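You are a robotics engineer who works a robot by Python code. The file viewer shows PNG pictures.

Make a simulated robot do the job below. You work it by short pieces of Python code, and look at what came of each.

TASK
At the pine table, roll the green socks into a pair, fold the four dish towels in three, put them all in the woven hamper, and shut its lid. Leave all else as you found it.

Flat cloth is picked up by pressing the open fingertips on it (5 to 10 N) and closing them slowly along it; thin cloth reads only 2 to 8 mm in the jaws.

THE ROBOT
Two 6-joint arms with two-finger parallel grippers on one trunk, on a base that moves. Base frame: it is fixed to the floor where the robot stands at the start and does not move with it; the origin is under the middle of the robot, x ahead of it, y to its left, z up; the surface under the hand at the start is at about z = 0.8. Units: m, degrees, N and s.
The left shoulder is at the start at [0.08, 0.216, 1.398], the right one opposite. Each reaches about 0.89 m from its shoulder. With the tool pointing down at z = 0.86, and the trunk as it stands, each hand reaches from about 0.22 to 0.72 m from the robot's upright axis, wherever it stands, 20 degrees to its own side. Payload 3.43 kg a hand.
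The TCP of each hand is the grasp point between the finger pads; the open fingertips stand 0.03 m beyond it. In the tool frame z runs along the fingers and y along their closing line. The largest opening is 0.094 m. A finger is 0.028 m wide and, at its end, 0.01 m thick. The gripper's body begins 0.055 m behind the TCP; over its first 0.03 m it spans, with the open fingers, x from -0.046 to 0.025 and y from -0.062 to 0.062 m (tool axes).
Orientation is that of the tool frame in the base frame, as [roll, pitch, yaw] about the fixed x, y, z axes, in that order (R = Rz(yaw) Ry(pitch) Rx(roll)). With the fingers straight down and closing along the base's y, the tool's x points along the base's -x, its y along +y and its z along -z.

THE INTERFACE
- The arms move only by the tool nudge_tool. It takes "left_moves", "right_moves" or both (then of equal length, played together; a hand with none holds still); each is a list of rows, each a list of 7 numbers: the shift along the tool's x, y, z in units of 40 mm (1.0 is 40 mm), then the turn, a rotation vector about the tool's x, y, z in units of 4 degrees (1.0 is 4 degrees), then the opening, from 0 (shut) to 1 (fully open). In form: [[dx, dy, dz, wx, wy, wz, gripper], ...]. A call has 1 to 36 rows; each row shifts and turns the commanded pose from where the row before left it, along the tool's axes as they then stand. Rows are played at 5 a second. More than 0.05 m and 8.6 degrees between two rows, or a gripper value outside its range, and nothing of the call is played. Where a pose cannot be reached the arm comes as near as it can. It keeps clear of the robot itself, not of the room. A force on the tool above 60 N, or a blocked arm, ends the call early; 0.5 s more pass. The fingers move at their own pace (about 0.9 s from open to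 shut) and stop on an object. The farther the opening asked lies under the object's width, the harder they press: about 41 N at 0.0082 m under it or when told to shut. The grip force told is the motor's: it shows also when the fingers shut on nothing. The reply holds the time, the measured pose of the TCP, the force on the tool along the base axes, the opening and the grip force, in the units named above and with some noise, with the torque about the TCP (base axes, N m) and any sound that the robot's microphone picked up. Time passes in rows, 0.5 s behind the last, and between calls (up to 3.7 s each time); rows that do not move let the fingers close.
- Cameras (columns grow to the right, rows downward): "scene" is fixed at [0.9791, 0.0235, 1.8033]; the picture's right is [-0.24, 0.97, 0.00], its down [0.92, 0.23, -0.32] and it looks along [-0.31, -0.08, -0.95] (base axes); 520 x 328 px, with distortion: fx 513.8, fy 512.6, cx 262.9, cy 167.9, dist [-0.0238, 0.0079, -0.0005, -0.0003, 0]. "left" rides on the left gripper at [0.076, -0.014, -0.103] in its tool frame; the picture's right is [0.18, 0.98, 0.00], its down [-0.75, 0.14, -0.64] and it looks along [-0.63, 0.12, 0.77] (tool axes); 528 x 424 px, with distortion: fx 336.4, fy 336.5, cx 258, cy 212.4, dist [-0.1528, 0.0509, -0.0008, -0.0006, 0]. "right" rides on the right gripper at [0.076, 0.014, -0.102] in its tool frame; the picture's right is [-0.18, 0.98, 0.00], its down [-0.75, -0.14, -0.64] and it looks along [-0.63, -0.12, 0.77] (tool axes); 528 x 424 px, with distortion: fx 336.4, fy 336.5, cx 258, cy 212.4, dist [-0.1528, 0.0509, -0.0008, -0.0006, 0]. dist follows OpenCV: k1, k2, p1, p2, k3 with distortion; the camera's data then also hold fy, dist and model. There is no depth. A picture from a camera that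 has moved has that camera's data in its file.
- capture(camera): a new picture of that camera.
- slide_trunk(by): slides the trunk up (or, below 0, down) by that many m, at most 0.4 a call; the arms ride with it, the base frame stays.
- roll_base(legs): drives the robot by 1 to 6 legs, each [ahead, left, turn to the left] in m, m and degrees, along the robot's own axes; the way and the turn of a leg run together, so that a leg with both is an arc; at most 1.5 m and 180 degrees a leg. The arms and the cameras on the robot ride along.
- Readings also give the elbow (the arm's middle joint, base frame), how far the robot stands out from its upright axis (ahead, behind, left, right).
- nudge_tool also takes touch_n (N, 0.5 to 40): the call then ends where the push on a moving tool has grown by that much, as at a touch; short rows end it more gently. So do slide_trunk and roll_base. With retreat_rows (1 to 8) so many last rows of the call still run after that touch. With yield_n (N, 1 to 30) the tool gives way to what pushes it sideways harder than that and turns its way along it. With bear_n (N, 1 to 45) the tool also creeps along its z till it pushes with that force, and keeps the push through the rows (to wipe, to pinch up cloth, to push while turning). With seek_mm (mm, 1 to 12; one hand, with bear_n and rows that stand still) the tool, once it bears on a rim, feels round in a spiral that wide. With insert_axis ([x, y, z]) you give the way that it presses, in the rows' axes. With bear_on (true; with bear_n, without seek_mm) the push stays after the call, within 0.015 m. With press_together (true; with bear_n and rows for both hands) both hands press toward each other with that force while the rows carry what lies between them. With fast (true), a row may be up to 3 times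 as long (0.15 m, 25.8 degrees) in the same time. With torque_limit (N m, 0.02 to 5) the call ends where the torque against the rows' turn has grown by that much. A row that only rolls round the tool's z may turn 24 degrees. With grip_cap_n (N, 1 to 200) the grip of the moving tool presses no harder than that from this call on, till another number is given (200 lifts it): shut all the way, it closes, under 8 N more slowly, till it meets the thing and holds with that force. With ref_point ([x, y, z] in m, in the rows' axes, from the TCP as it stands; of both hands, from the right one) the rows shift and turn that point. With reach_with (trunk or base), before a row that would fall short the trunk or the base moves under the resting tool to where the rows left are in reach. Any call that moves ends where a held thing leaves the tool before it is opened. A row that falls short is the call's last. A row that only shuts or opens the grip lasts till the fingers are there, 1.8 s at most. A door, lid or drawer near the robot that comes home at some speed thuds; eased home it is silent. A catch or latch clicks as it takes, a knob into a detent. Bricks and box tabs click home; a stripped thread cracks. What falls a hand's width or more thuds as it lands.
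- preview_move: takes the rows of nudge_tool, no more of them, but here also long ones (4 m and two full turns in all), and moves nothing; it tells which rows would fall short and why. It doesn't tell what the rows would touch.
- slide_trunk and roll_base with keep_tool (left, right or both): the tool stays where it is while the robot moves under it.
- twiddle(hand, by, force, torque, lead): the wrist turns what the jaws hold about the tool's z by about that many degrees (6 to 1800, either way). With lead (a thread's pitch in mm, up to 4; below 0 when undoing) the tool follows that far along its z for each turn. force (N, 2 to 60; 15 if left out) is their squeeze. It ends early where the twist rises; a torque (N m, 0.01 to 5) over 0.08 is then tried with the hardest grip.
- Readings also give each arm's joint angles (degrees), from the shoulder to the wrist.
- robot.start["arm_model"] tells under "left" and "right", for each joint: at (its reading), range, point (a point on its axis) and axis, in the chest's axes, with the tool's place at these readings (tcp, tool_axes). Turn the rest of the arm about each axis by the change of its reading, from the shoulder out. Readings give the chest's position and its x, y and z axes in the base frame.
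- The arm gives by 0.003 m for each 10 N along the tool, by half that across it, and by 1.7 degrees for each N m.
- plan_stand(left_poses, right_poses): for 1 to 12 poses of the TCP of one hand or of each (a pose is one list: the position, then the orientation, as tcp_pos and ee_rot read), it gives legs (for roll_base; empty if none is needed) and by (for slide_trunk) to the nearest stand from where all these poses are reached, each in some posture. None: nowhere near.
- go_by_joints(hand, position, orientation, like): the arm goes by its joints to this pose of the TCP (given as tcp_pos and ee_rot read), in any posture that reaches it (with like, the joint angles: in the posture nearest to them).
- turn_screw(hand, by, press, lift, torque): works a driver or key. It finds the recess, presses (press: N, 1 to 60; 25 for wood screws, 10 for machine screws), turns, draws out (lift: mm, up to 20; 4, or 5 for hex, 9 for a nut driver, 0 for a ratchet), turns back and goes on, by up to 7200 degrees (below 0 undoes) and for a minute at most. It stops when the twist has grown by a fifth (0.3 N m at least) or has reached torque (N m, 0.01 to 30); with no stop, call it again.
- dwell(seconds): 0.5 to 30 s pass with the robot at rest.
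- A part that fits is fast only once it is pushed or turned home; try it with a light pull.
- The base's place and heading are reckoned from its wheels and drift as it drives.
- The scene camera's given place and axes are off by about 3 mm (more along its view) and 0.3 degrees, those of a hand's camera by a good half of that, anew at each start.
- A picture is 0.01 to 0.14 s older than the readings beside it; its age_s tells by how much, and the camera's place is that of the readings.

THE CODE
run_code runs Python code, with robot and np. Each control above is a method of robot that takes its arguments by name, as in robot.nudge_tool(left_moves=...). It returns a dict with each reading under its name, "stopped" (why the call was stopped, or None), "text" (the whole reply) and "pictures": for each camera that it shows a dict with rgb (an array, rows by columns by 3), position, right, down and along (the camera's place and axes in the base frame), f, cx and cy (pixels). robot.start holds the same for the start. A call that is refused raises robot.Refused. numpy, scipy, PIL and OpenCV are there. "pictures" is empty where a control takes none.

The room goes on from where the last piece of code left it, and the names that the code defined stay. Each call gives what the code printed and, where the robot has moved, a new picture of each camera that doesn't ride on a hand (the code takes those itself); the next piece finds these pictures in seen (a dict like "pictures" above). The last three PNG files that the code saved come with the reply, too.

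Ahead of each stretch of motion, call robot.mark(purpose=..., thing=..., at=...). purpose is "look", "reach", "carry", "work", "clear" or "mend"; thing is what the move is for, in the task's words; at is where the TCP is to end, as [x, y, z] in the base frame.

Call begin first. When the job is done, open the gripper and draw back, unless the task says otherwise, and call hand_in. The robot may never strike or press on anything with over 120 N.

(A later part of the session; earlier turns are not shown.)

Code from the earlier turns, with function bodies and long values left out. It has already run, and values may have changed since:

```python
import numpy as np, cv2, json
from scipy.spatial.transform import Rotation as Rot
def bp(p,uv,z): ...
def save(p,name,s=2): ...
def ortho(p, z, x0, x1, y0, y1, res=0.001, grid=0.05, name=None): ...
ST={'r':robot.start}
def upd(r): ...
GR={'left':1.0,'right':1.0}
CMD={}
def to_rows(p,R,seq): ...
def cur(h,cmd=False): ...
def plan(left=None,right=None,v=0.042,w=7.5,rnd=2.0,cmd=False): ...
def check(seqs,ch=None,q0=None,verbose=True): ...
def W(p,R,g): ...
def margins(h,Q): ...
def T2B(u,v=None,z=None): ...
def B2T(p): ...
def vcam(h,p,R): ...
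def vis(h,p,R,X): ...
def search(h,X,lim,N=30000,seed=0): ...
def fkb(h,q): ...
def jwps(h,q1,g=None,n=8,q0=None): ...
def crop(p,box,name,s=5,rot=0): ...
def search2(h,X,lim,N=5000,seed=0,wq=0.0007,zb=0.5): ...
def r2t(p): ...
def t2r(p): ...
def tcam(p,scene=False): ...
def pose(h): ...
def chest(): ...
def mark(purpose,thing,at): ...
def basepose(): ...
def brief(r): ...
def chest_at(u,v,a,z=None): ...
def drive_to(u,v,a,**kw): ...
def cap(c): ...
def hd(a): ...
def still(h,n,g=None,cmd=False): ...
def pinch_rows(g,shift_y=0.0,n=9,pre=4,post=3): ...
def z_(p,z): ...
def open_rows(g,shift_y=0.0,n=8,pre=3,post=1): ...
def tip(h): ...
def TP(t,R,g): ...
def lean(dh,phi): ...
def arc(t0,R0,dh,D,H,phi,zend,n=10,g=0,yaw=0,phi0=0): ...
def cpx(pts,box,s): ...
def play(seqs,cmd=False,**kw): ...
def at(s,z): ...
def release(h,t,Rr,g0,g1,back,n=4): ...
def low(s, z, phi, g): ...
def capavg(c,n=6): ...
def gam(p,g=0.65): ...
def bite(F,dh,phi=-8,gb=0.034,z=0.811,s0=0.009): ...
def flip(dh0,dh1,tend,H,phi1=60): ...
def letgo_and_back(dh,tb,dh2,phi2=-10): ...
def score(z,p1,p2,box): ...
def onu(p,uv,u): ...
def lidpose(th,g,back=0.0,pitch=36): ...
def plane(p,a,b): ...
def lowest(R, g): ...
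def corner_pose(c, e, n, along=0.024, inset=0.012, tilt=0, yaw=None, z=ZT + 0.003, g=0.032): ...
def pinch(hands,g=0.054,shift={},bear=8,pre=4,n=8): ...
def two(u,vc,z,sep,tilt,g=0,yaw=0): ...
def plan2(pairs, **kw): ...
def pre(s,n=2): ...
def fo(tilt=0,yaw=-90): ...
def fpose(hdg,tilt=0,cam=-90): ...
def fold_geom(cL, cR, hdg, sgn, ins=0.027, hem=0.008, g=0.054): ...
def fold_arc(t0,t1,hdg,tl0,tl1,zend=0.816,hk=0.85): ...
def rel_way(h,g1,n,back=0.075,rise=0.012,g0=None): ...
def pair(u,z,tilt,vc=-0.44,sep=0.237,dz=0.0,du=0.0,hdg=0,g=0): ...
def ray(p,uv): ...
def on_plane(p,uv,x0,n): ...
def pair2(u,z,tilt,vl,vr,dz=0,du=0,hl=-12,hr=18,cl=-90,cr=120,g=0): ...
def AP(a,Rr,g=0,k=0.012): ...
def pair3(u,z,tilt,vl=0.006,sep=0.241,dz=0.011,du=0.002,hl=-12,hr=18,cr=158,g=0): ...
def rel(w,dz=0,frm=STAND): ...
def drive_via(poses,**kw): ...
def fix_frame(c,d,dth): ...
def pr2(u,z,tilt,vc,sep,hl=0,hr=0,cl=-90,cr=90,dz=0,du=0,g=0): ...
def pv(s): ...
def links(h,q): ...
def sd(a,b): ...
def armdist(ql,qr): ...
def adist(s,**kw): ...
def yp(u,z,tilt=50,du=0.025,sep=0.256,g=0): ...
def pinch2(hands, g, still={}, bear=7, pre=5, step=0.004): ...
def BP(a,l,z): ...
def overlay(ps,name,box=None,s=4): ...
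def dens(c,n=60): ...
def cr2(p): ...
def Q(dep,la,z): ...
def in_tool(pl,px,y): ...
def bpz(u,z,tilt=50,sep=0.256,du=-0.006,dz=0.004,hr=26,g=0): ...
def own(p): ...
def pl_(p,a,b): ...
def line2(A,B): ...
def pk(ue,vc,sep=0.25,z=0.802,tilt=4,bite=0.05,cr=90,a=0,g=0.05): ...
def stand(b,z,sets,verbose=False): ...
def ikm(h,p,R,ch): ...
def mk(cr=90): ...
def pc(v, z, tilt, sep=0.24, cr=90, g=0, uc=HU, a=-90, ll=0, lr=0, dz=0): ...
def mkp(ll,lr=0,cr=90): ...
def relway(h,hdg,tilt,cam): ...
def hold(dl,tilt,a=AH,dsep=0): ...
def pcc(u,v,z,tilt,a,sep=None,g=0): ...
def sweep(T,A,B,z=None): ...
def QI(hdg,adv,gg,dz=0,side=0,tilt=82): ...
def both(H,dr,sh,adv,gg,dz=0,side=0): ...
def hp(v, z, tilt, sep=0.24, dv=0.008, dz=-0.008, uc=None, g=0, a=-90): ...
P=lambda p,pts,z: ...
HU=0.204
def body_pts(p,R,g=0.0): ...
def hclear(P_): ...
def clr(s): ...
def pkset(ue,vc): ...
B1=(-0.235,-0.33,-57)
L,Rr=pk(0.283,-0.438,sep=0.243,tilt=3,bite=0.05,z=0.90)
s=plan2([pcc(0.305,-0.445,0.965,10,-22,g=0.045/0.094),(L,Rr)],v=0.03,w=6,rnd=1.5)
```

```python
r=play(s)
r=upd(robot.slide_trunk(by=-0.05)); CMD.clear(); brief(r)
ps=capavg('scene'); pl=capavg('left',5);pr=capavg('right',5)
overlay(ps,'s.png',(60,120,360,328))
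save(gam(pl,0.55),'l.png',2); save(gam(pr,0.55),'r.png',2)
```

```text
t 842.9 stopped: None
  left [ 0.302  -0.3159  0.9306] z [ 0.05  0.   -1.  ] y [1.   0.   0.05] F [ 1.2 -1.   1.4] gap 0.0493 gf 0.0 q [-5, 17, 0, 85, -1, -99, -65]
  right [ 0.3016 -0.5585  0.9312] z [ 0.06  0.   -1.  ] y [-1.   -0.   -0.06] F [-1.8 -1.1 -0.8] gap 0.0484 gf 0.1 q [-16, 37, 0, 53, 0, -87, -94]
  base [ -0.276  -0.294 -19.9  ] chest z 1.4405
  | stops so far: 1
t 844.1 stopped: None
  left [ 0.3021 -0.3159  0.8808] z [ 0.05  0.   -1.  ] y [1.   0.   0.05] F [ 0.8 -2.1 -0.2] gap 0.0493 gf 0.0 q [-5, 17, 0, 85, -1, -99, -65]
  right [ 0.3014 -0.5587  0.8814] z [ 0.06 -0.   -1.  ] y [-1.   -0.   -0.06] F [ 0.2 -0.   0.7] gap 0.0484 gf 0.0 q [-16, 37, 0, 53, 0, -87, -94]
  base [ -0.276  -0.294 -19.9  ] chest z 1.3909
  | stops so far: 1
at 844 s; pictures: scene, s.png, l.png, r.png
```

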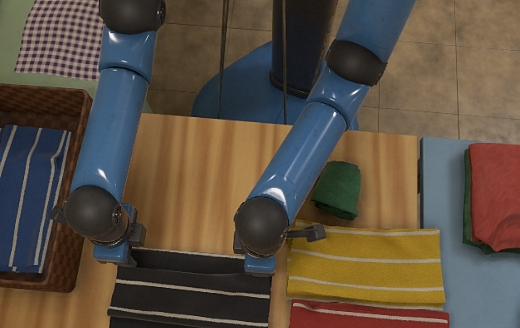

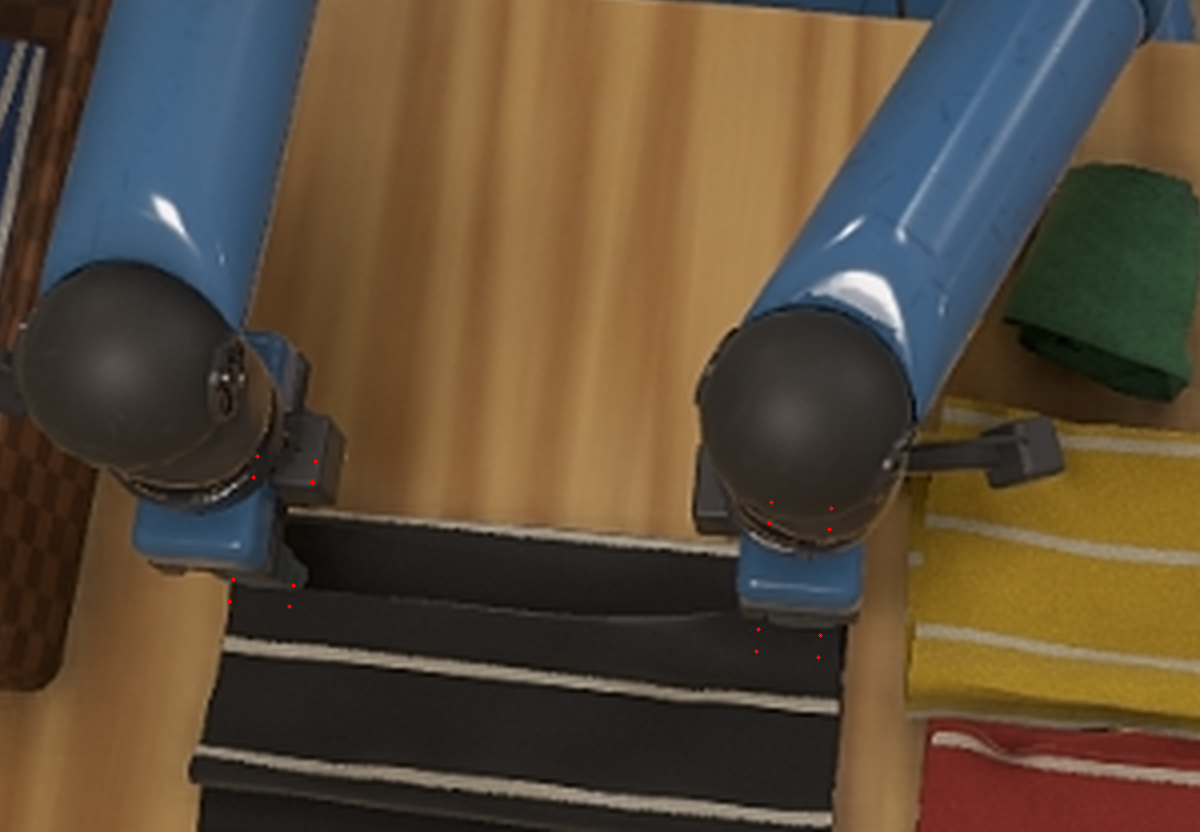

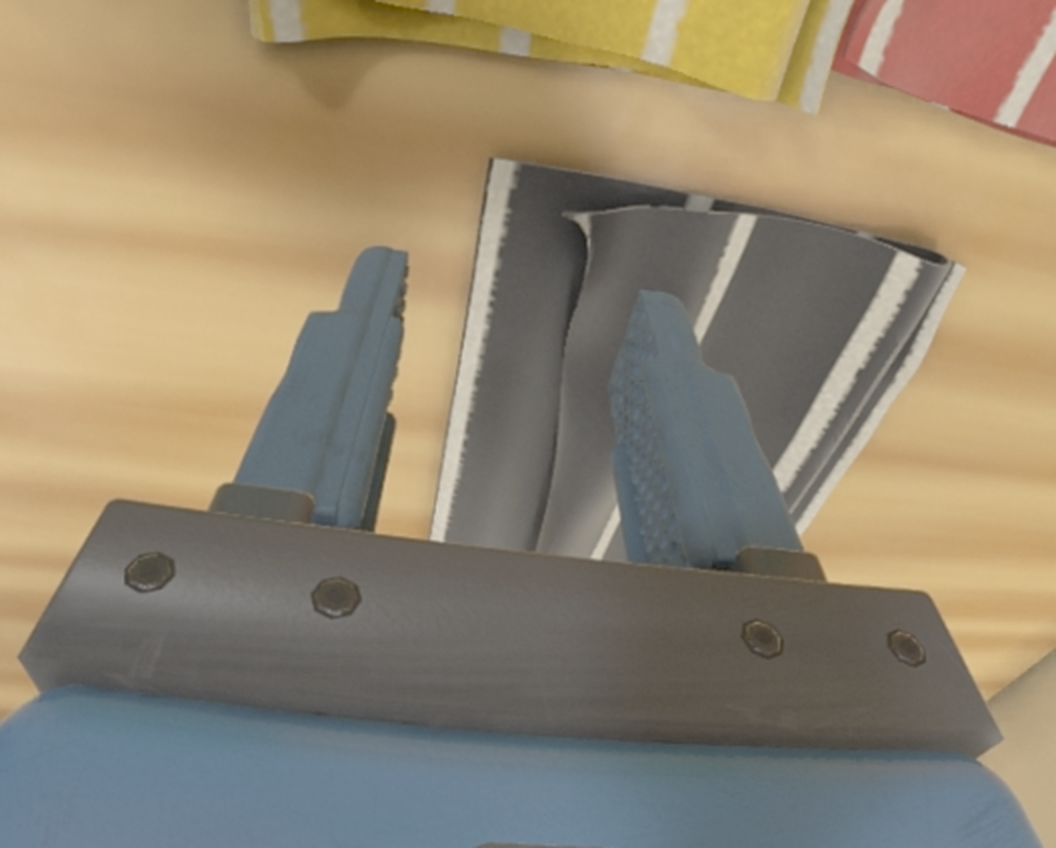

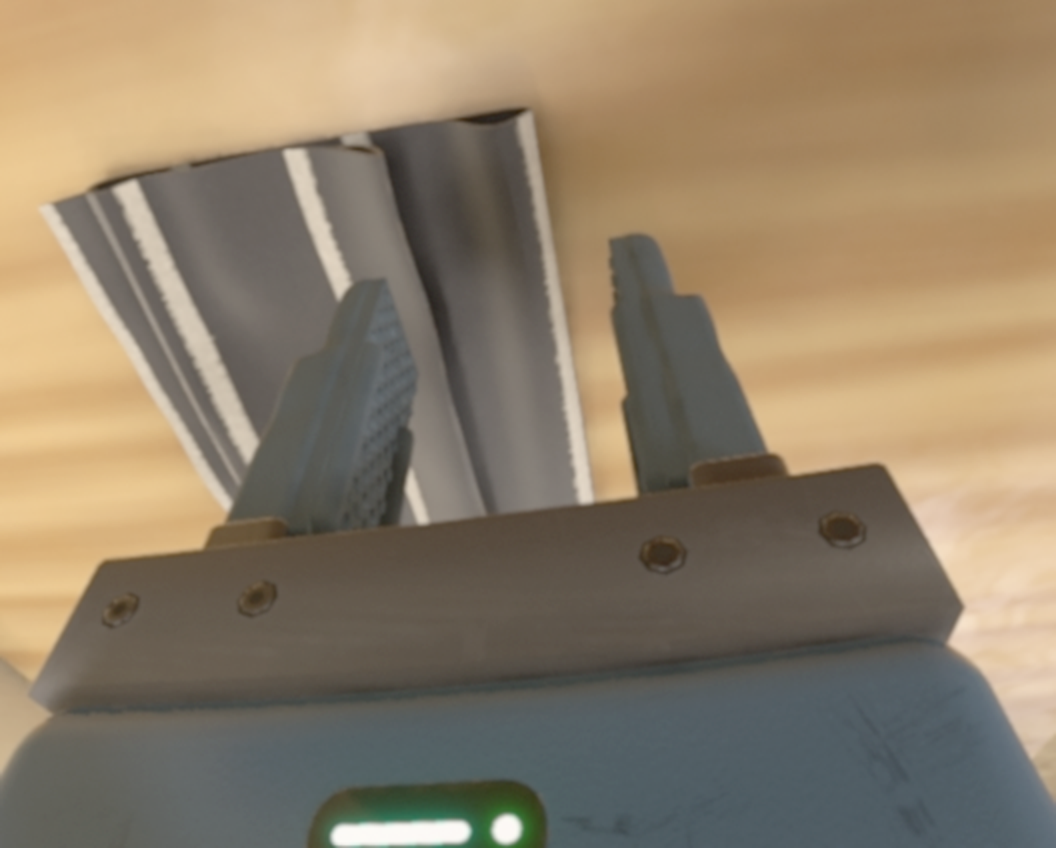

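```python
print('L',P(pl,[(491,159),(431,538),(965,268)],0.806),'R',P(pr,[(531,110),(594,500),(39,208)],0.806))
print('scene',bp(seen_s:=ps,(60+290/4,120+508/4),0.806).round(3),bp(ps,(60+735/4,120+545/4),0.806).round(3))
pl=capavg('left',10);pr=capavg('right',10)
crop(gam(pl,0.5),(235,65,495,185),'l.png',5); crop(gam(pr,0.5),(10,40,280,150),'r.png',5)
```

```text
L [array([ 0.296, -0.297,  0.806]), array([ 0.296, -0.45 ,  0.806]), array([ 0.45 , -0.301,  0.806])] R [array([ 0.296, -0.59 ,  0.806]), array([ 0.296, -0.447,  0.806]), array([ 0.446, -0.593,  0.806])]
scene [[ 0.286 -0.564  0.806]] [[ 0.284 -0.346  0.806]]
at 844 s; pictures: l.png, r.png
```

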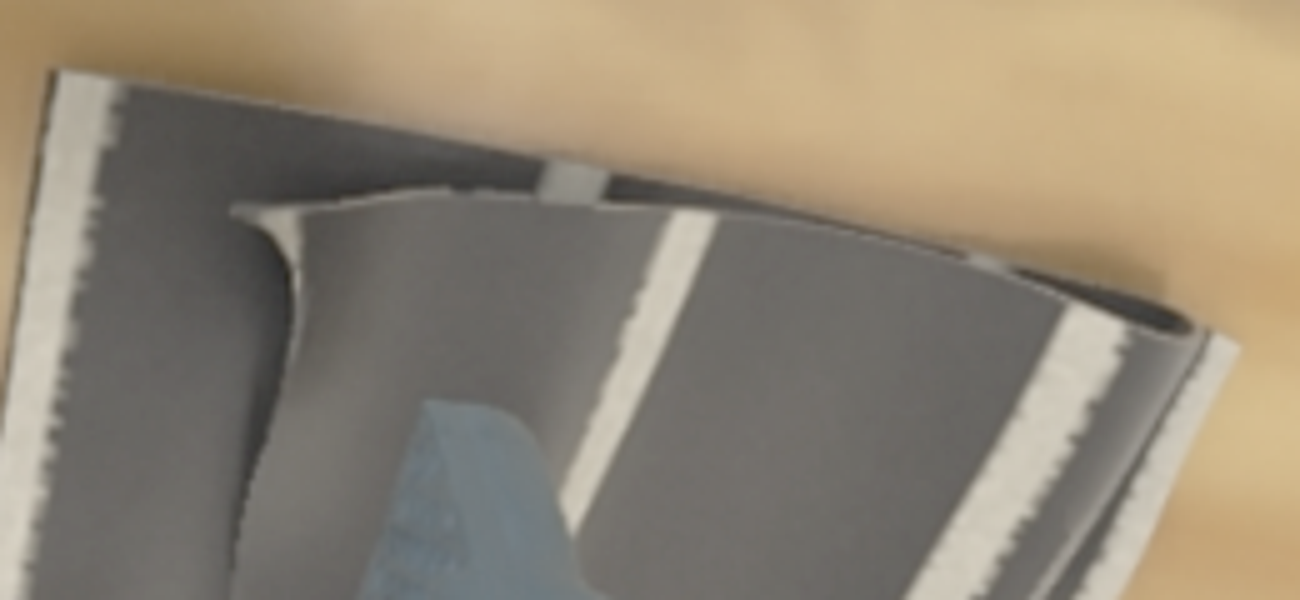

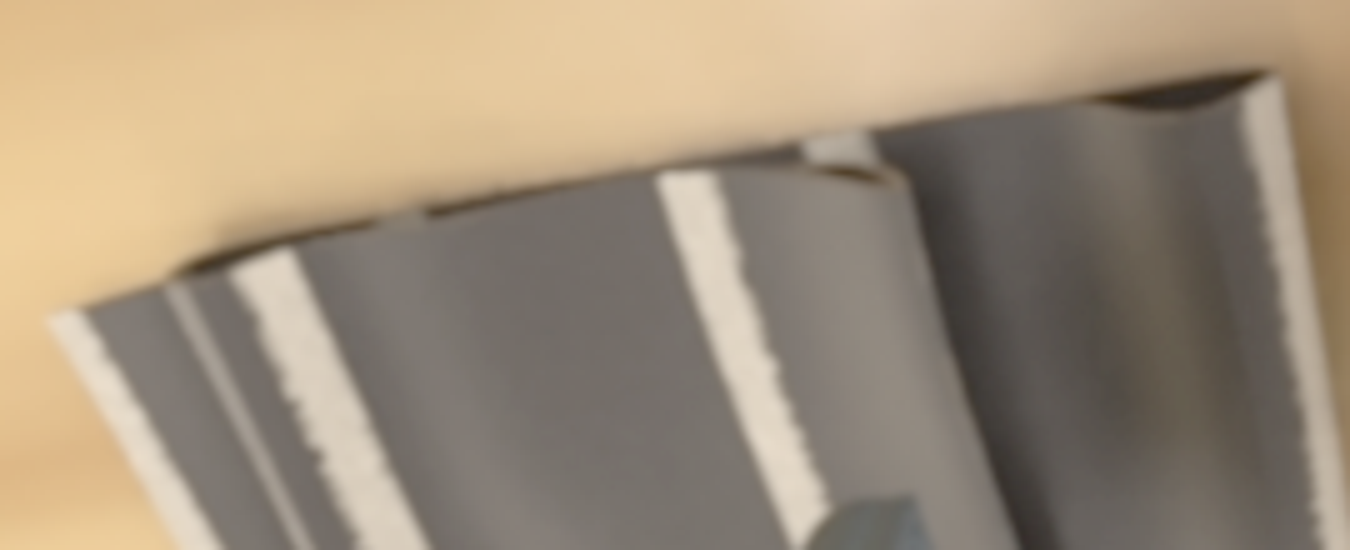

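```python
fix_frame(np.array([0.3,-0.44,0.8]),np.array([-0.0125,0.005,0]),0.0)
ps=capavg('scene',12); pl=capavg('left',10);pr=capavg('right',10)
print('L',P(pl,[(491,159),(431,538)],0.806),'R',P(pr,[(531,110),(594,500)],0.806))
for z in (0.805,0.812,0.82,0.828):
    print(z,'Lfold',P(pl,[(565,215),(590,240),(575,310),(562,380),(550,480),(537,548)],z))
    print('   Rfold',P(pr,[(383,152),(410,245),(440,340),(465,430),(487,512)],z))
    print('   L8',P(pl,[(747,217),(712,310),(600,555)],z),'R8',P(pr,[(295,152),(345,285),(418,510)],z))
ortho(gam(ps,0.45),0.815,0.26,0.43,-0.62,-0.26,res=0.0003,name='o.png',grid=0.02);
```

```text
L [array([ 0.283, -0.292,  0.806]), array([ 0.284, -0.445,  0.806])] R [array([ 0.283, -0.585,  0.806]), array([ 0.283, -0.442,  0.806])]
0.805 Lfold [array([ 0.306, -0.305,  0.805]), array([ 0.315, -0.311,  0.805]), array([ 0.316, -0.334,  0.805]), array([ 0.319, -0.361,  0.805]), array([ 0.325, -0.407,  0.805]), array([ 0.328, -0.447,  0.805])]
   Rfold [array([ 0.324, -0.581,  0.805]), array([ 0.324, -0.554,  0.805]), array([ 0.324, -0.52 ,  0.805]), array([ 0.325, -0.482,  0.805]), array([ 0.326, -0.44 ,  0.805])]
   L8 [array([ 0.359, -0.296,  0.805]), array([ 0.359, -0.327,  0.805]), array([ 0.356, -0.449,  0.805])] R8 [array([ 0.348, -0.586,  0.805]), array([ 0.348, -0.544,  0.805]), array([ 0.353, -0.444,  0.805])]
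0.812 Lfold [array([ 0.305, -0.302,  0.812]), array([ 0.313, -0.308,  0.812]), array([ 0.315, -0.33 ,  0.812]), array([ 0.317, -0.356,  0.812]), array([ 0.323, -0.4  ,  0.812]), array([ 0.326, -0.439,  0.812])]
   Rfold [array([ 0.322, -0.583,  0.812]), array([ 0.322, -0.557,  0.812]), array([ 0.322, -0.525,  0.812]), array([ 0.322, -0.488,  0.812]), array([ 0.324, -0.447,  0.812])]
   L8 [array([ 0.355, -0.293,  0.812]), array([ 0.356, -0.323,  0.812]), array([ 0.353, -0.44 ,  0.812])] R8 [array([ 0.345, -0.588,  0.812]), array([ 0.345, -0.548,  0.812]), array([ 0.35 , -0.451,  0.812])]
0.82 Lfold [array([ 0.303, -0.299,  0.82 ]), array([ 0.311, -0.304,  0.82 ]), array([ 0.313, -0.326,  0.82 ]), array([ 0.314, -0.35 ,  0.82 ]), array([ 0.32 , -0.393,  0.82 ]), array([ 0.323, -0.429,  0.82 ])]
   Rfold [array([ 0.319, -0.585,  0.82 ]), array([ 0.32, -0.56,  0.82]), array([ 0.319, -0.53 ,  0.82 ]), array([ 0.32 , -0.495,  0.82 ]), array([ 0.321, -0.456,  0.82 ])]
   L8 [array([ 0.351, -0.29 ,  0.82 ]), array([ 0.352, -0.319,  0.82 ]), array([ 0.349, -0.431,  0.82 ])] R8 [array([ 0.341, -0.59 ,  0.82 ]), array([ 0.341, -0.552,  0.82 ]), array([ 0.346, -0.46 ,  0.82 ])]
0.828 Lfold [array([ 0.302, -0.296,  0.828]), array([ 0.309, -0.301,  0.828]), array([ 0.31 , -0.321,  0.828]), array([ 0.312, -0.345,  0.828]), array([ 0.318, -0.385,  0.828]), array([ 0.321, -0.42 ,  0.828])]
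   Rfold [array([ 0.317, -0.588,  0.828]), array([ 0.317, -0.564,  0.828]), array([ 0.317, -0.535,  0.828]), array([ 0.317, -0.502,  0.828]), array([ 0.319, -0.464,  0.828])]
   L8 [array([ 0.347, -0.288,  0.828]), array([ 0.348, -0.315,  0.828]), array([ 0.345, -0.421,  0.828])] R8 [array([ 0.338, -0.592,  0.828]), array([ 0.338, -0.555,  0.828]), array([ 0.342, -0.468,  0.828])]
at 844 s; pictures: o.png
```

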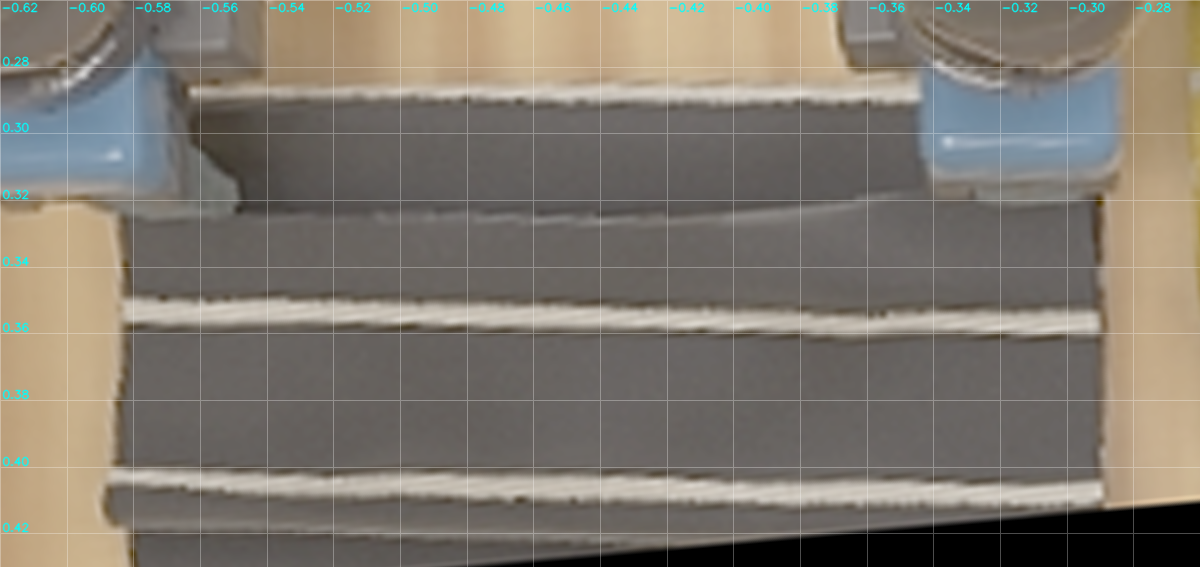

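```python
def pk2(un,gap,vl,vr,z,tilt=2.5,unr=None):
    unr=un if unr is None else unr
    a=-np.degrees(np.arctan2(un-unr,vl-vr))
    return TP([un+gap/2,vl,z],fpose(a,tilt,-90),gap/0.094),TP([unr+gap/2,vr,z],fpose(a,tilt,90),gap/0.094)
pairs=[pk2(0.279,0.033,-0.319,-0.561,0.825),pk2(0.279,0.033,-0.319,-0.561,0.807)]
s=plan2(pairs,v=0.009,rnd=1.0); check(s); print(clr(s))
r=play(s)
pl=capavg('left',5);pr=capavg('right',5)
crop(gam(pl,0.5),(130,70,430,270),'l.png',4); crop(gam(pr,0.5),(100,70,400,270),'r.png',4)
```

```text
left 7 rows; worst err 0.0000 at 3 qmin [ -6.  18.   0.  74.  -1. -98. -65.] qmax [ -5.  19.   0.  84.  -1. -91. -64.] end [ -6.  19.   0.  74.  -1. -91. -64.]
right 7 rows; worst err 0.0000 at 1 qmin [-16.  37.   0.  35.   0. -86. -94.] qmax [-16.  42.   0.  52.   0. -75. -94.] end [-16.  42.   0.  35.   0. -75. -94.]
{'left': 0.3, 'right': 0.017}
t 846.0 stopped: None
  left [ 0.2935 -0.3189  0.8367] z [ 0.04 -0.   -1.  ] y [ 1.   -0.    0.04] F [-0.2 -2.   0.5] gap 0.0342 gf 0.1 q [-6, 19, 0, 75, -1, -91, -64]
  right [ 0.2945 -0.5607  0.8366] z [ 0.04 -0.   -1.  ] y [-1.   -0.   -0.04] F [-0.3 -1.1 -0.5] gap 0.0345 gf 0.1 q [-16, 43, 0, 34, 0, -75, -94]
  base [ -0.289  -0.289 -19.9  ] chest z 1.3909
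  | stops so far: 1
at 846 s; pictures: scene, l.png, r.png
```

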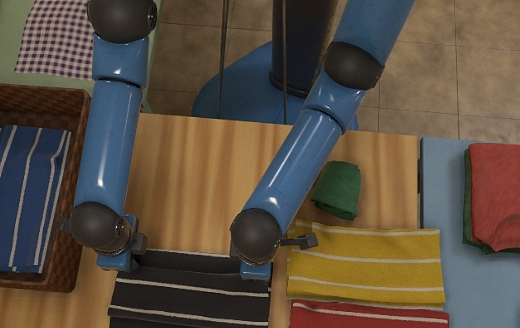

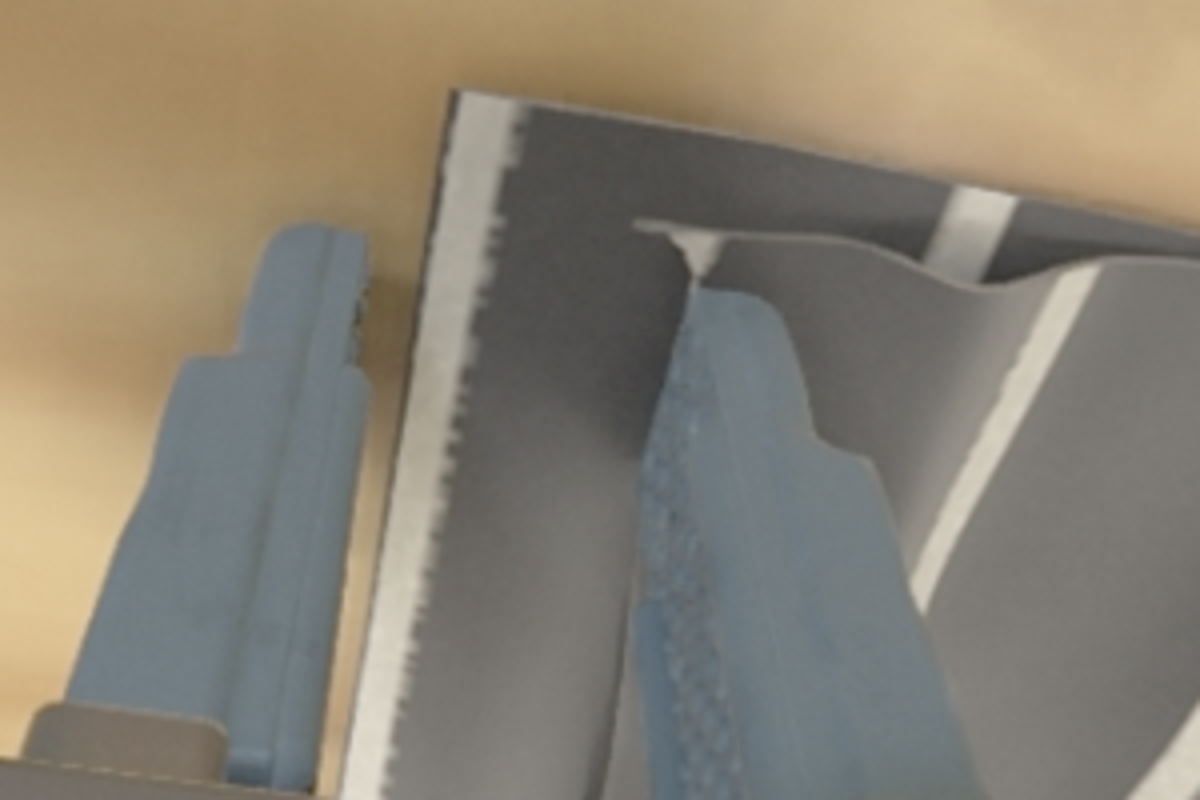

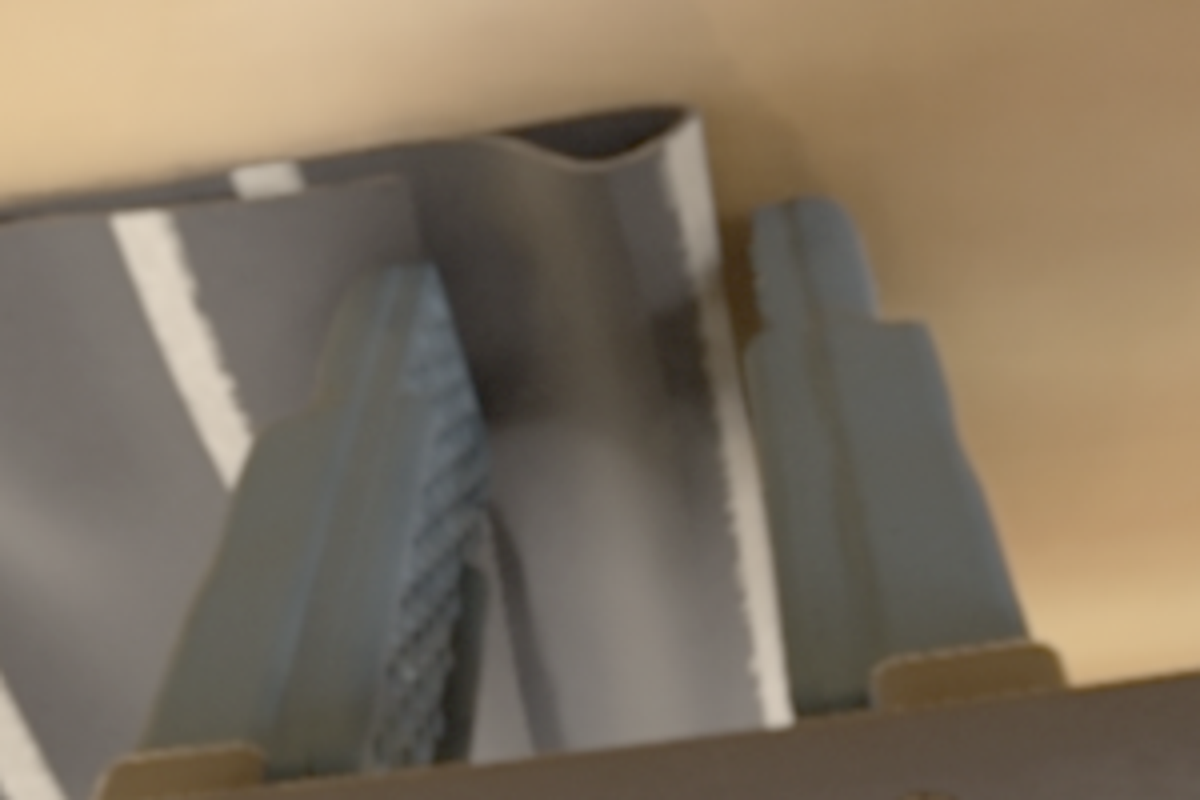

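```python
r=pinch2(['left','right'],0.0343,still={'left':1,'right':-1},bear=6,pre=5,step=0.0045)
print(tip('left'),tip('right'))
pl=capavg('left',5);pr=capavg('right',5)
crop(gam(pl,0.5),(130,70,430,270),'l.png',4); crop(gam(pr,0.5),(100,70,400,270),'r.png',4)
crop(gam(capavg('scene'),0.5),(80,200,320,328),'s.png',5)
```

```text
t 848.8 stopped: None
  left [ 0.3061 -0.3188  0.8342] z [ 0.05  0.   -1.  ] y [ 1.   -0.    0.05] F [-2.6 -1.4  6.7] gap 0.0014 gf 0.1 q [-5, 21, 0, 71, -1, -89, -65]
  right [ 0.3065 -0.5604  0.8333] z [ 0.05 -0.   -1.  ] y [-1.   -0.   -0.05] F [-2.8 -1.6  4.2] gap 0.0029 gf 6.2 q [-16, 53, 0, 13, 0, -63, -94]
  base [ -0.289  -0.289 -19.9  ] chest z 1.391
  | right hand out of reach, approached as far as the arm can: row 11 (row 11: the arm is stretched; short by 0.001 m and 0.0 degrees) | stops so far: 1
[ 0.3075 -0.3188  0.8042] [ 0.3079 -0.5604  0.8033]
at 849 s; pictures: scene, l.png, r.png, s.png
```

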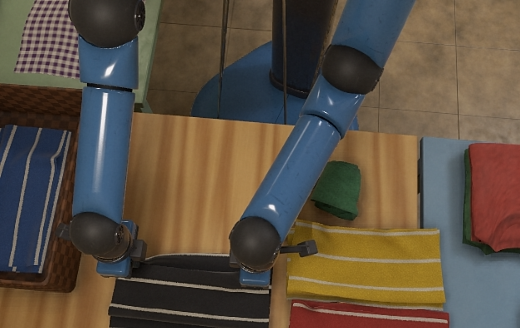

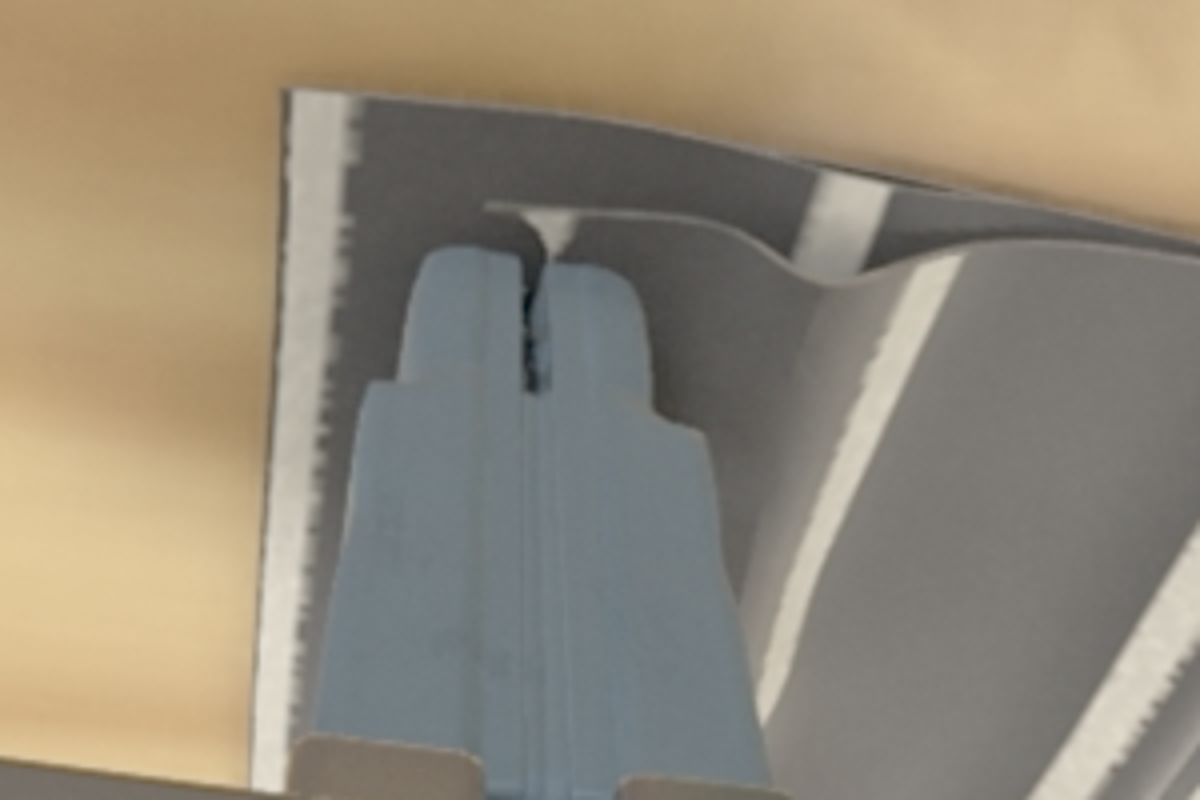

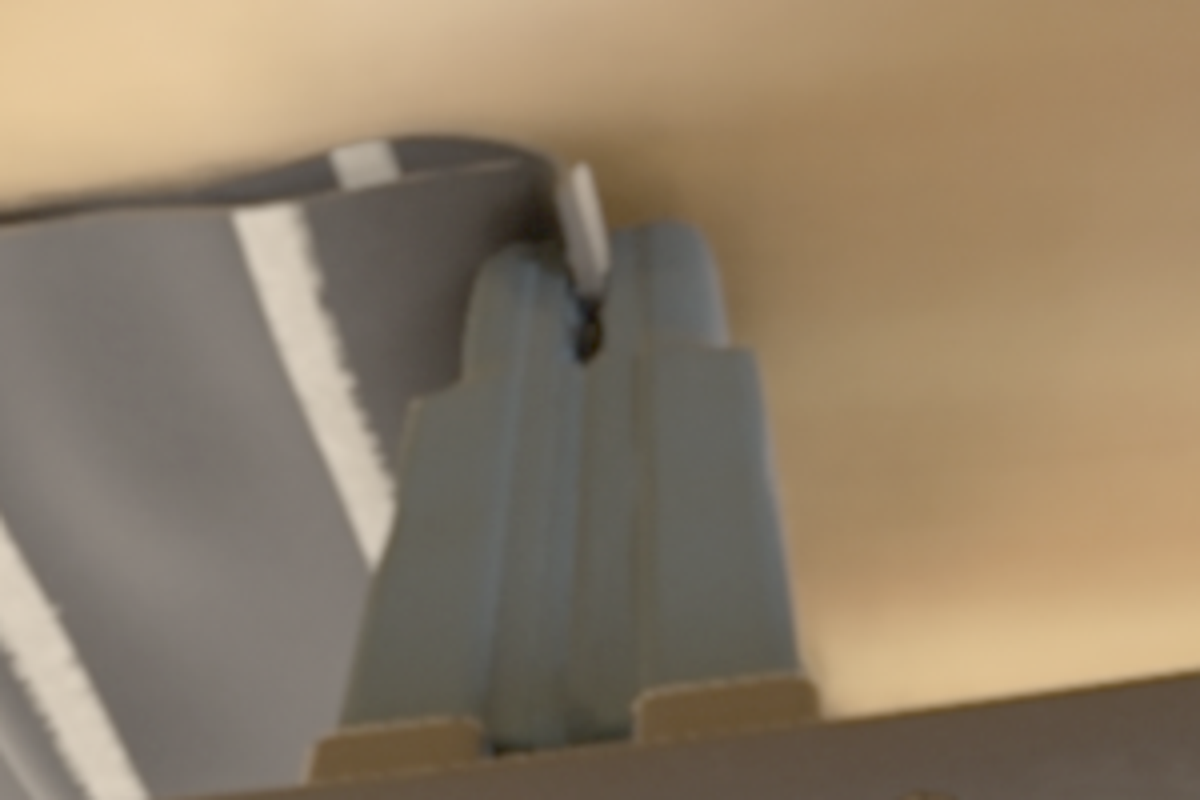

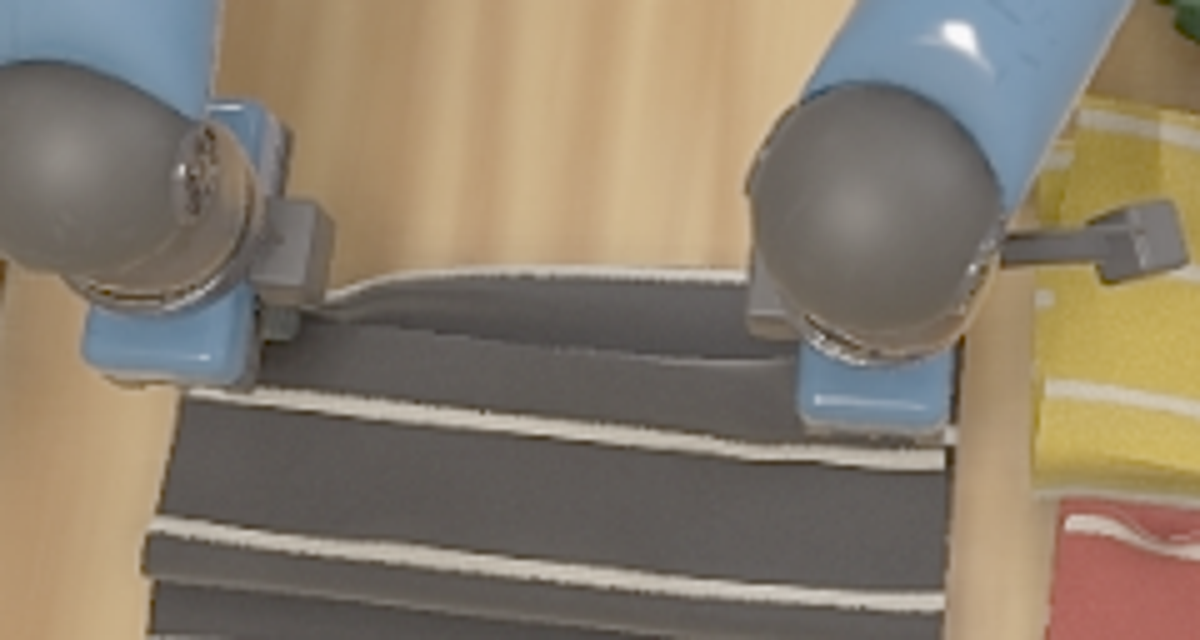

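```python
def scoop(hands,g,h=0.0036,bear=6,pre=4,step=0.0045,tmax=13):
    # far finger stays put; the hand tilts as it closes so that the near finger stays down on the table
    n=max(2,int(round((g-0.012)/step))); gs=list(np.linspace(g,0.012,n+1))[1:]+[0.008,0.005]; mv={}
    for hh in hands:
        p,Rm=pose(hh); k=1 if Rm[2,1]>0 else -1      # side of the far (higher) finger
        far=p+0.03*Rm[:,2]+k*Rm[:,1]*g/2; t0=np.degrees(np.arcsin(abs(Rm[2,1])))
        ax=np.cross(k*Rm[:,1],[0,0,1]); ax/=np.linalg.norm(ax)
        seq=[(p,Rm,g/0.094)]*pre
        for gg in gs:
            t=min(tmax,max(t0,np.degrees(np.arcsin(min(1,np.sin(np.radians(t0))*g/gg)))))
            R2=Rot.from_rotvec(ax*np.radians(t-t0)).as_matrix()@Rm
            seq.append(TP(far-k*R2[:,1]*gg/2,R2,gg/0.094 if gg>0.011 else 0))
        seq+=[seq[-1]]*3
        mv[hh+'_moves']=to_rows(p,Rm,seq)
    r=upd(robot.nudge_tool(**mv,bear_n=bear))
    for hh in hands: GR[hh]=0; CMD.pop(hh,None)
    brief(r); return r
t0=tip('left'); Rl=pose('left')[1]; R5=fpose(0,5.2,-90); g=0.033
wp=[TP(t0+[0,0,0.012],Rl,0.1),TP([0.2945,-0.319,0.817],R5,g/0.094),TP([0.2945,-0.319,0.806],R5,g/0.094)]
s=plan(left=wp,v=0.007,rnd=1.0)
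mark('mend','black dish towel',wp[-1][0])
r=play(s)
pl=capavg('left',5); crop(gam(pl,0.5),(130,70,430,270),'l.png',4)
```

```text
t 850.5 stopped: None
  left [ 0.2919 -0.3187  0.8337] z [ 0.08 -0.   -1.  ] y [ 1.   -0.    0.08] F [ 1.4 -2.   3.3] gap 0.0328 gf 0.8 q [-6, 17, 0, 76, -2, -89, -64]
  right [ 0.3069 -0.5604  0.8333] z [ 0.05 -0.   -1.  ] y [-1.   -0.   -0.05] F [-4.1 -1.9  5.2] gap 0.0029 gf 5.7 q [-16, 53, 0, 13, 0, -63, -94]
  base [ -0.289  -0.289 -19.9  ] chest z 1.391
  | stops so far: 1
at 850 s; pictures: scene, l.png
```

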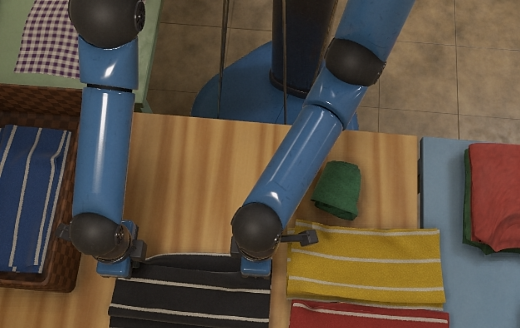

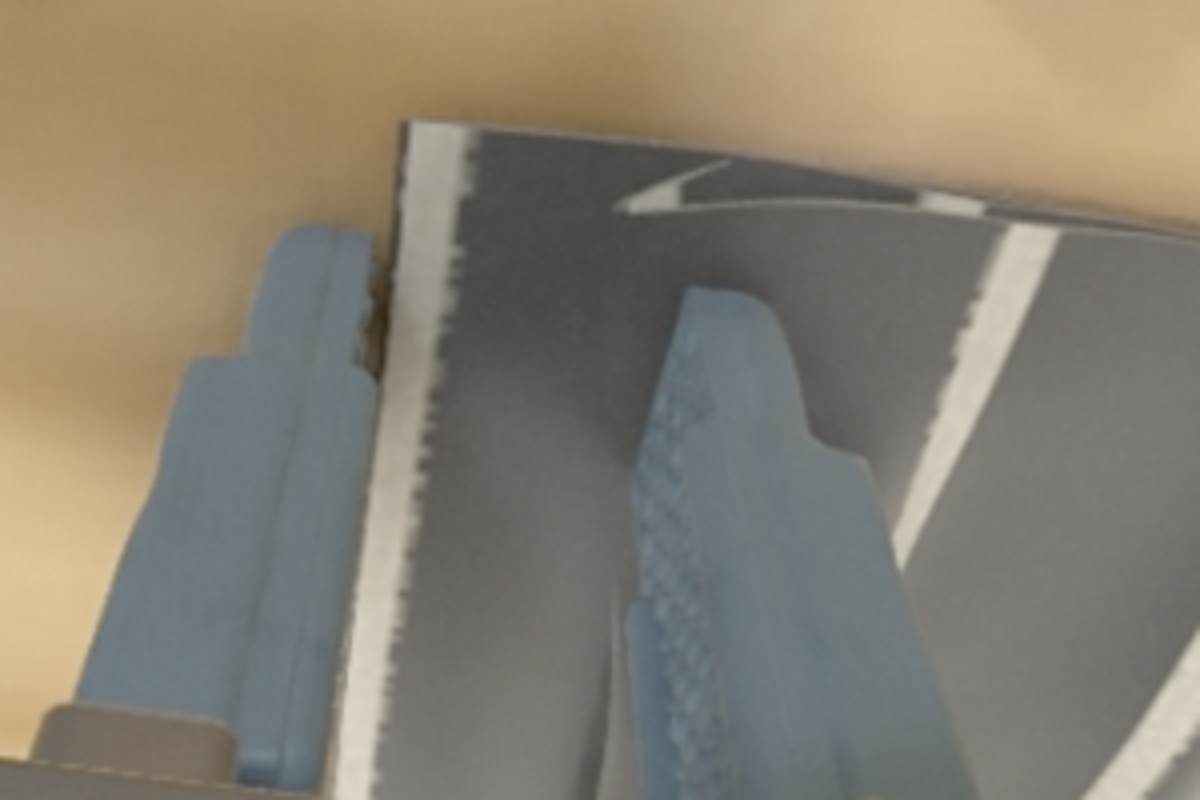

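```python
t0=tip('left'); Rl=pose('left')[1]; R8=fpose(0,8.5,-90); g=0.027
wp=[TP(t0+[0,0,0.007],Rl,0.033/0.094),TP([0.2905,-0.319,0.811],R8,g/0.094),TP([0.2905,-0.319,0.805],R8,g/0.094)]
s=plan(left=wp,v=0.005,rnd=0.8)
r=play(s)
g=ST['r']['left_finger_gap']; print(g,tip('left'))
pl=capavg('left',5); crop(gam(pl,0.5),(130,70,430,270),'l.png',4)
```

```text
t 852.5 stopped: None
  left [ 0.287  -0.3193  0.8337] z [ 0.15  0.   -0.99] y [0.99 0.   0.15] F [-0.3 -2.   2.9] gap 0.027 gf 0.4 q [-8, 15, 0, 80, -4, -87, -62]
  right [ 0.3067 -0.5604  0.8333] z [ 0.05 -0.   -1.  ] y [-1.   -0.   -0.05] F [-3.6 -1.5  5.4] gap 0.0029 gf 5.8 q [-16, 53, 0, 13, 0, -63, -94]
  base [ -0.289  -0.289 -19.9  ] chest z 1.3909
  | stops so far: 1
0.027 [ 0.2915 -0.3192  0.804 ]
at 853 s; pictures: scene, l.png
```

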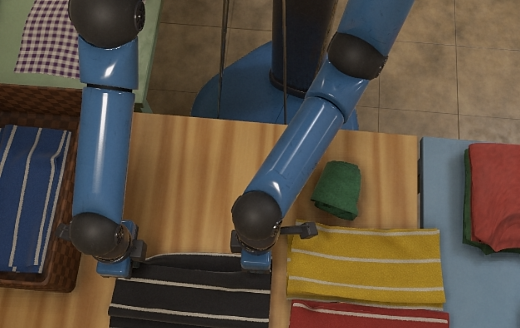

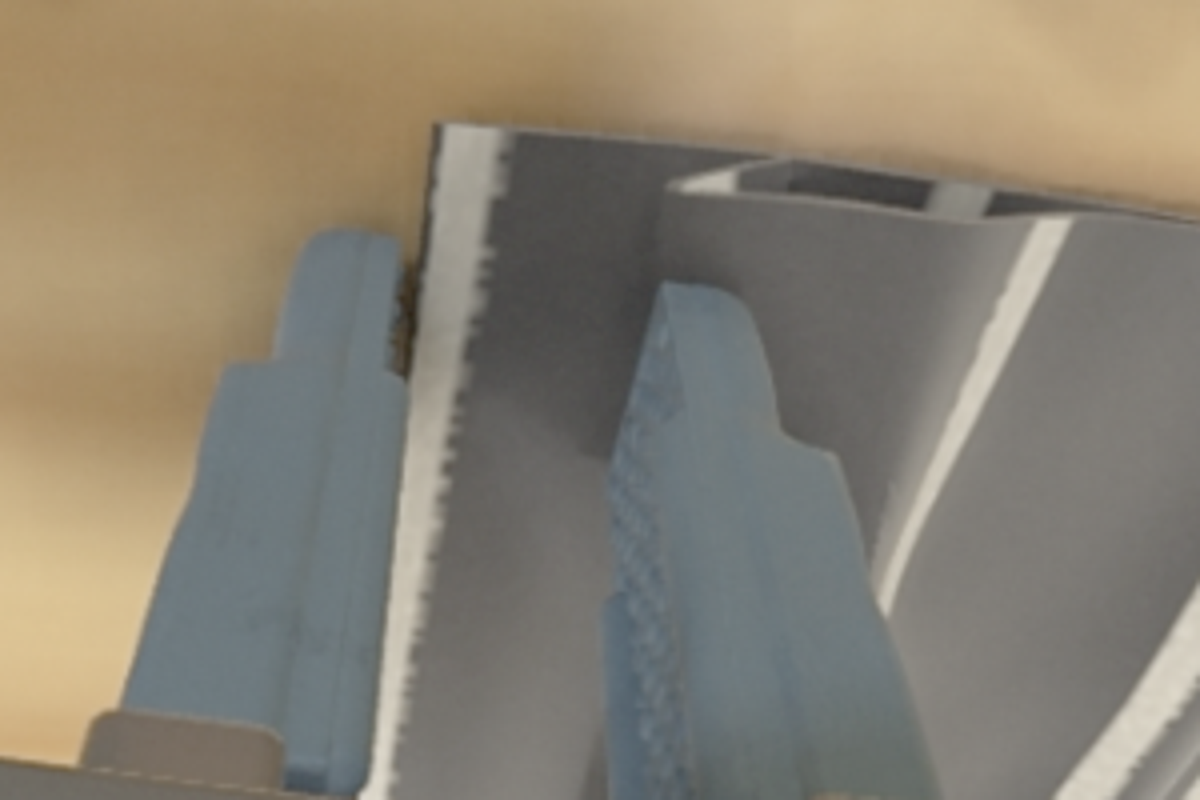

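```python
r=scoop(['left'],0.027,bear=7,pre=3,step=0.004,tmax=12)
print(tip('left'))
pl=capavg('left',5); crop(gam(pl,0.5),(130,70,430,270),'l.png',4)
```

```text
t 855.3 stopped: None
  left [ 0.2977 -0.3193  0.8323] z [ 0.21 -0.   -0.98] y [0.98 0.   0.21] F [-3.  -1.7  6.6] gap 0.0 gf 0.5 q [-8, 14, 0, 79, -5, -83, -62]
  right [ 0.3066 -0.5604  0.8334] z [ 0.05 -0.   -1.  ] y [-1.   -0.   -0.05] F [-2.3 -0.2  3.4] gap 0.0029 gf 6.1 q [-16, 53, 0, 13, 0, -63, -94]
  base [ -0.289  -0.289 -19.9  ] chest z 1.391
  | stops so far: 1
[ 0.3039 -0.3193  0.8029]
at 855 s; pictures: scene, l.png
```

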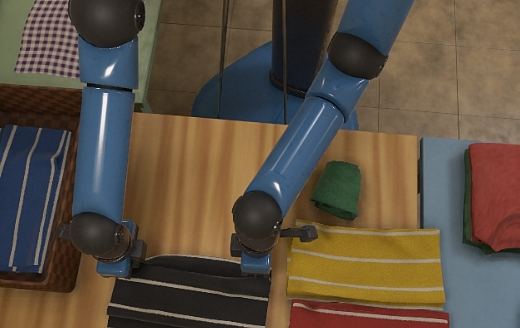

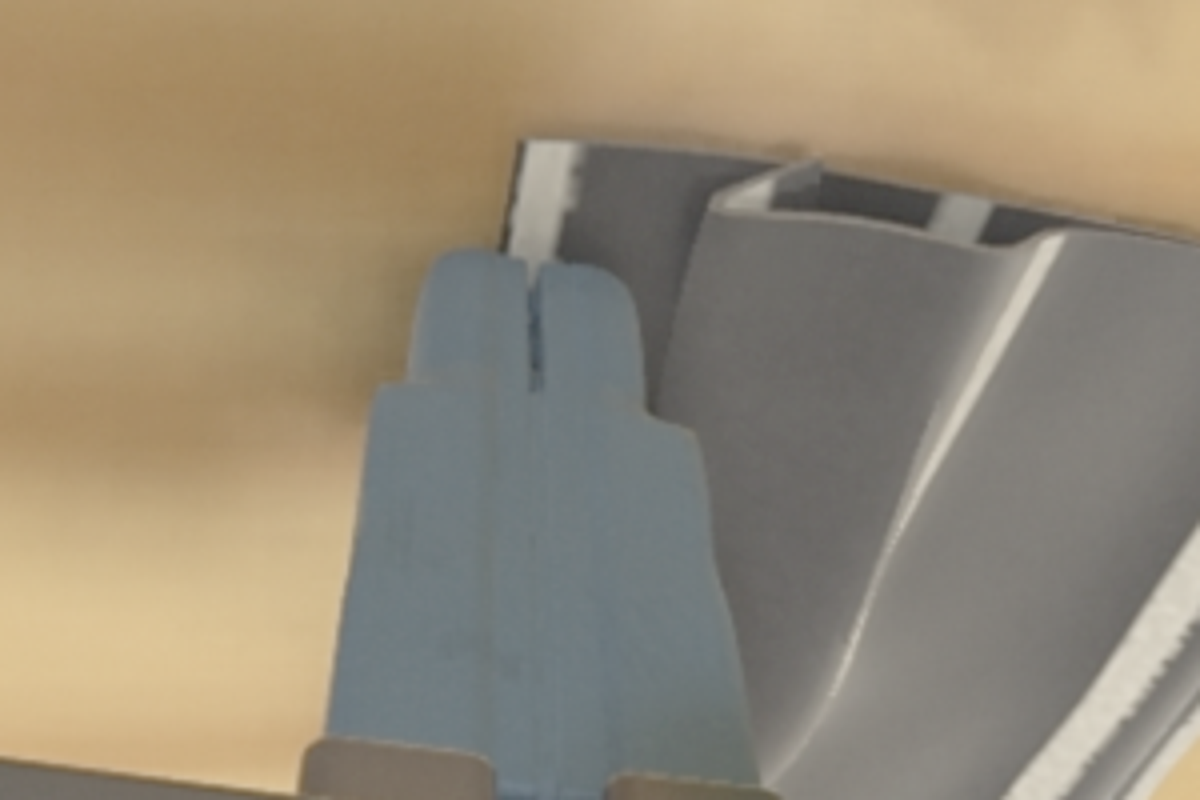

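```python
tr=tip('right'); tl=tip('left'); print(tr)
pairs=[(TP(tl+[0,0,0.015],fpose(0,12,-90),0.1),TP(tr+[0,0,0.015],fpose(0,5,90),0)),
       (TP([0.300,-0.322,0.86],fpose(0,12,-90),0.4),TP([0.325,-0.525,0.935],fpose(0,14,90),0))]
s=plan2(pairs,v=0.016,rnd=1.2); check(s); print(min(adist(s)),pv(s))
r=play(s)
pl=capavg('left',5);pr=capavg('right',3); ps=capavg('scene')
save(gam(pl,0.5),'l.png',2); save(gam(pr,0.5),'r.png',2); crop(gam(ps,0.5),(80,200,320,328),'s.png',5)
```

```text
[ 0.3081 -0.5605  0.8034]
left 10 rows; worst err 0.0000 at 9 qmin [ -8.  14.   0.  80.  -6. -93. -63.] qmax [ -7.  15.   0.  89.  -5. -84. -63.] end [ -8.  15.   0.  89.  -6. -93. -63.]
right 10 rows; worst err 0.0000 at 3 qmin [-19.  35.   0.  28.   0. -91. -94.] qmax [-16.  46.   0.  69.   0. -70. -91.] end [-19.  35.   0.  69.   0. -91. -91.]
0.206 every row is in reach
t 858.5 stopped: None
  left [ 0.2935 -0.3218  0.8859] z [ 0.2  -0.   -0.98] y [0.98 0.   0.2 ] F [ 0.8 -1.6 -1. ] gap 0.036 gf 0.1 q [-8, 14, 0, 89, -5, -93, -63]
  right [ 0.3174 -0.5253  0.9613] z [ 0.23  0.   -0.97] y [-0.97  0.   -0.23] F [-0.6 -1.2 -1.2] gap 0.0029 gf 6.0 q [-19, 35, 0, 70, 0, -91, -91]
  base [ -0.289  -0.289 -19.9  ] chest z 1.3908
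  | stops so far: 1
at 858 s; pictures: scene, l.png, r.png, s.png
```

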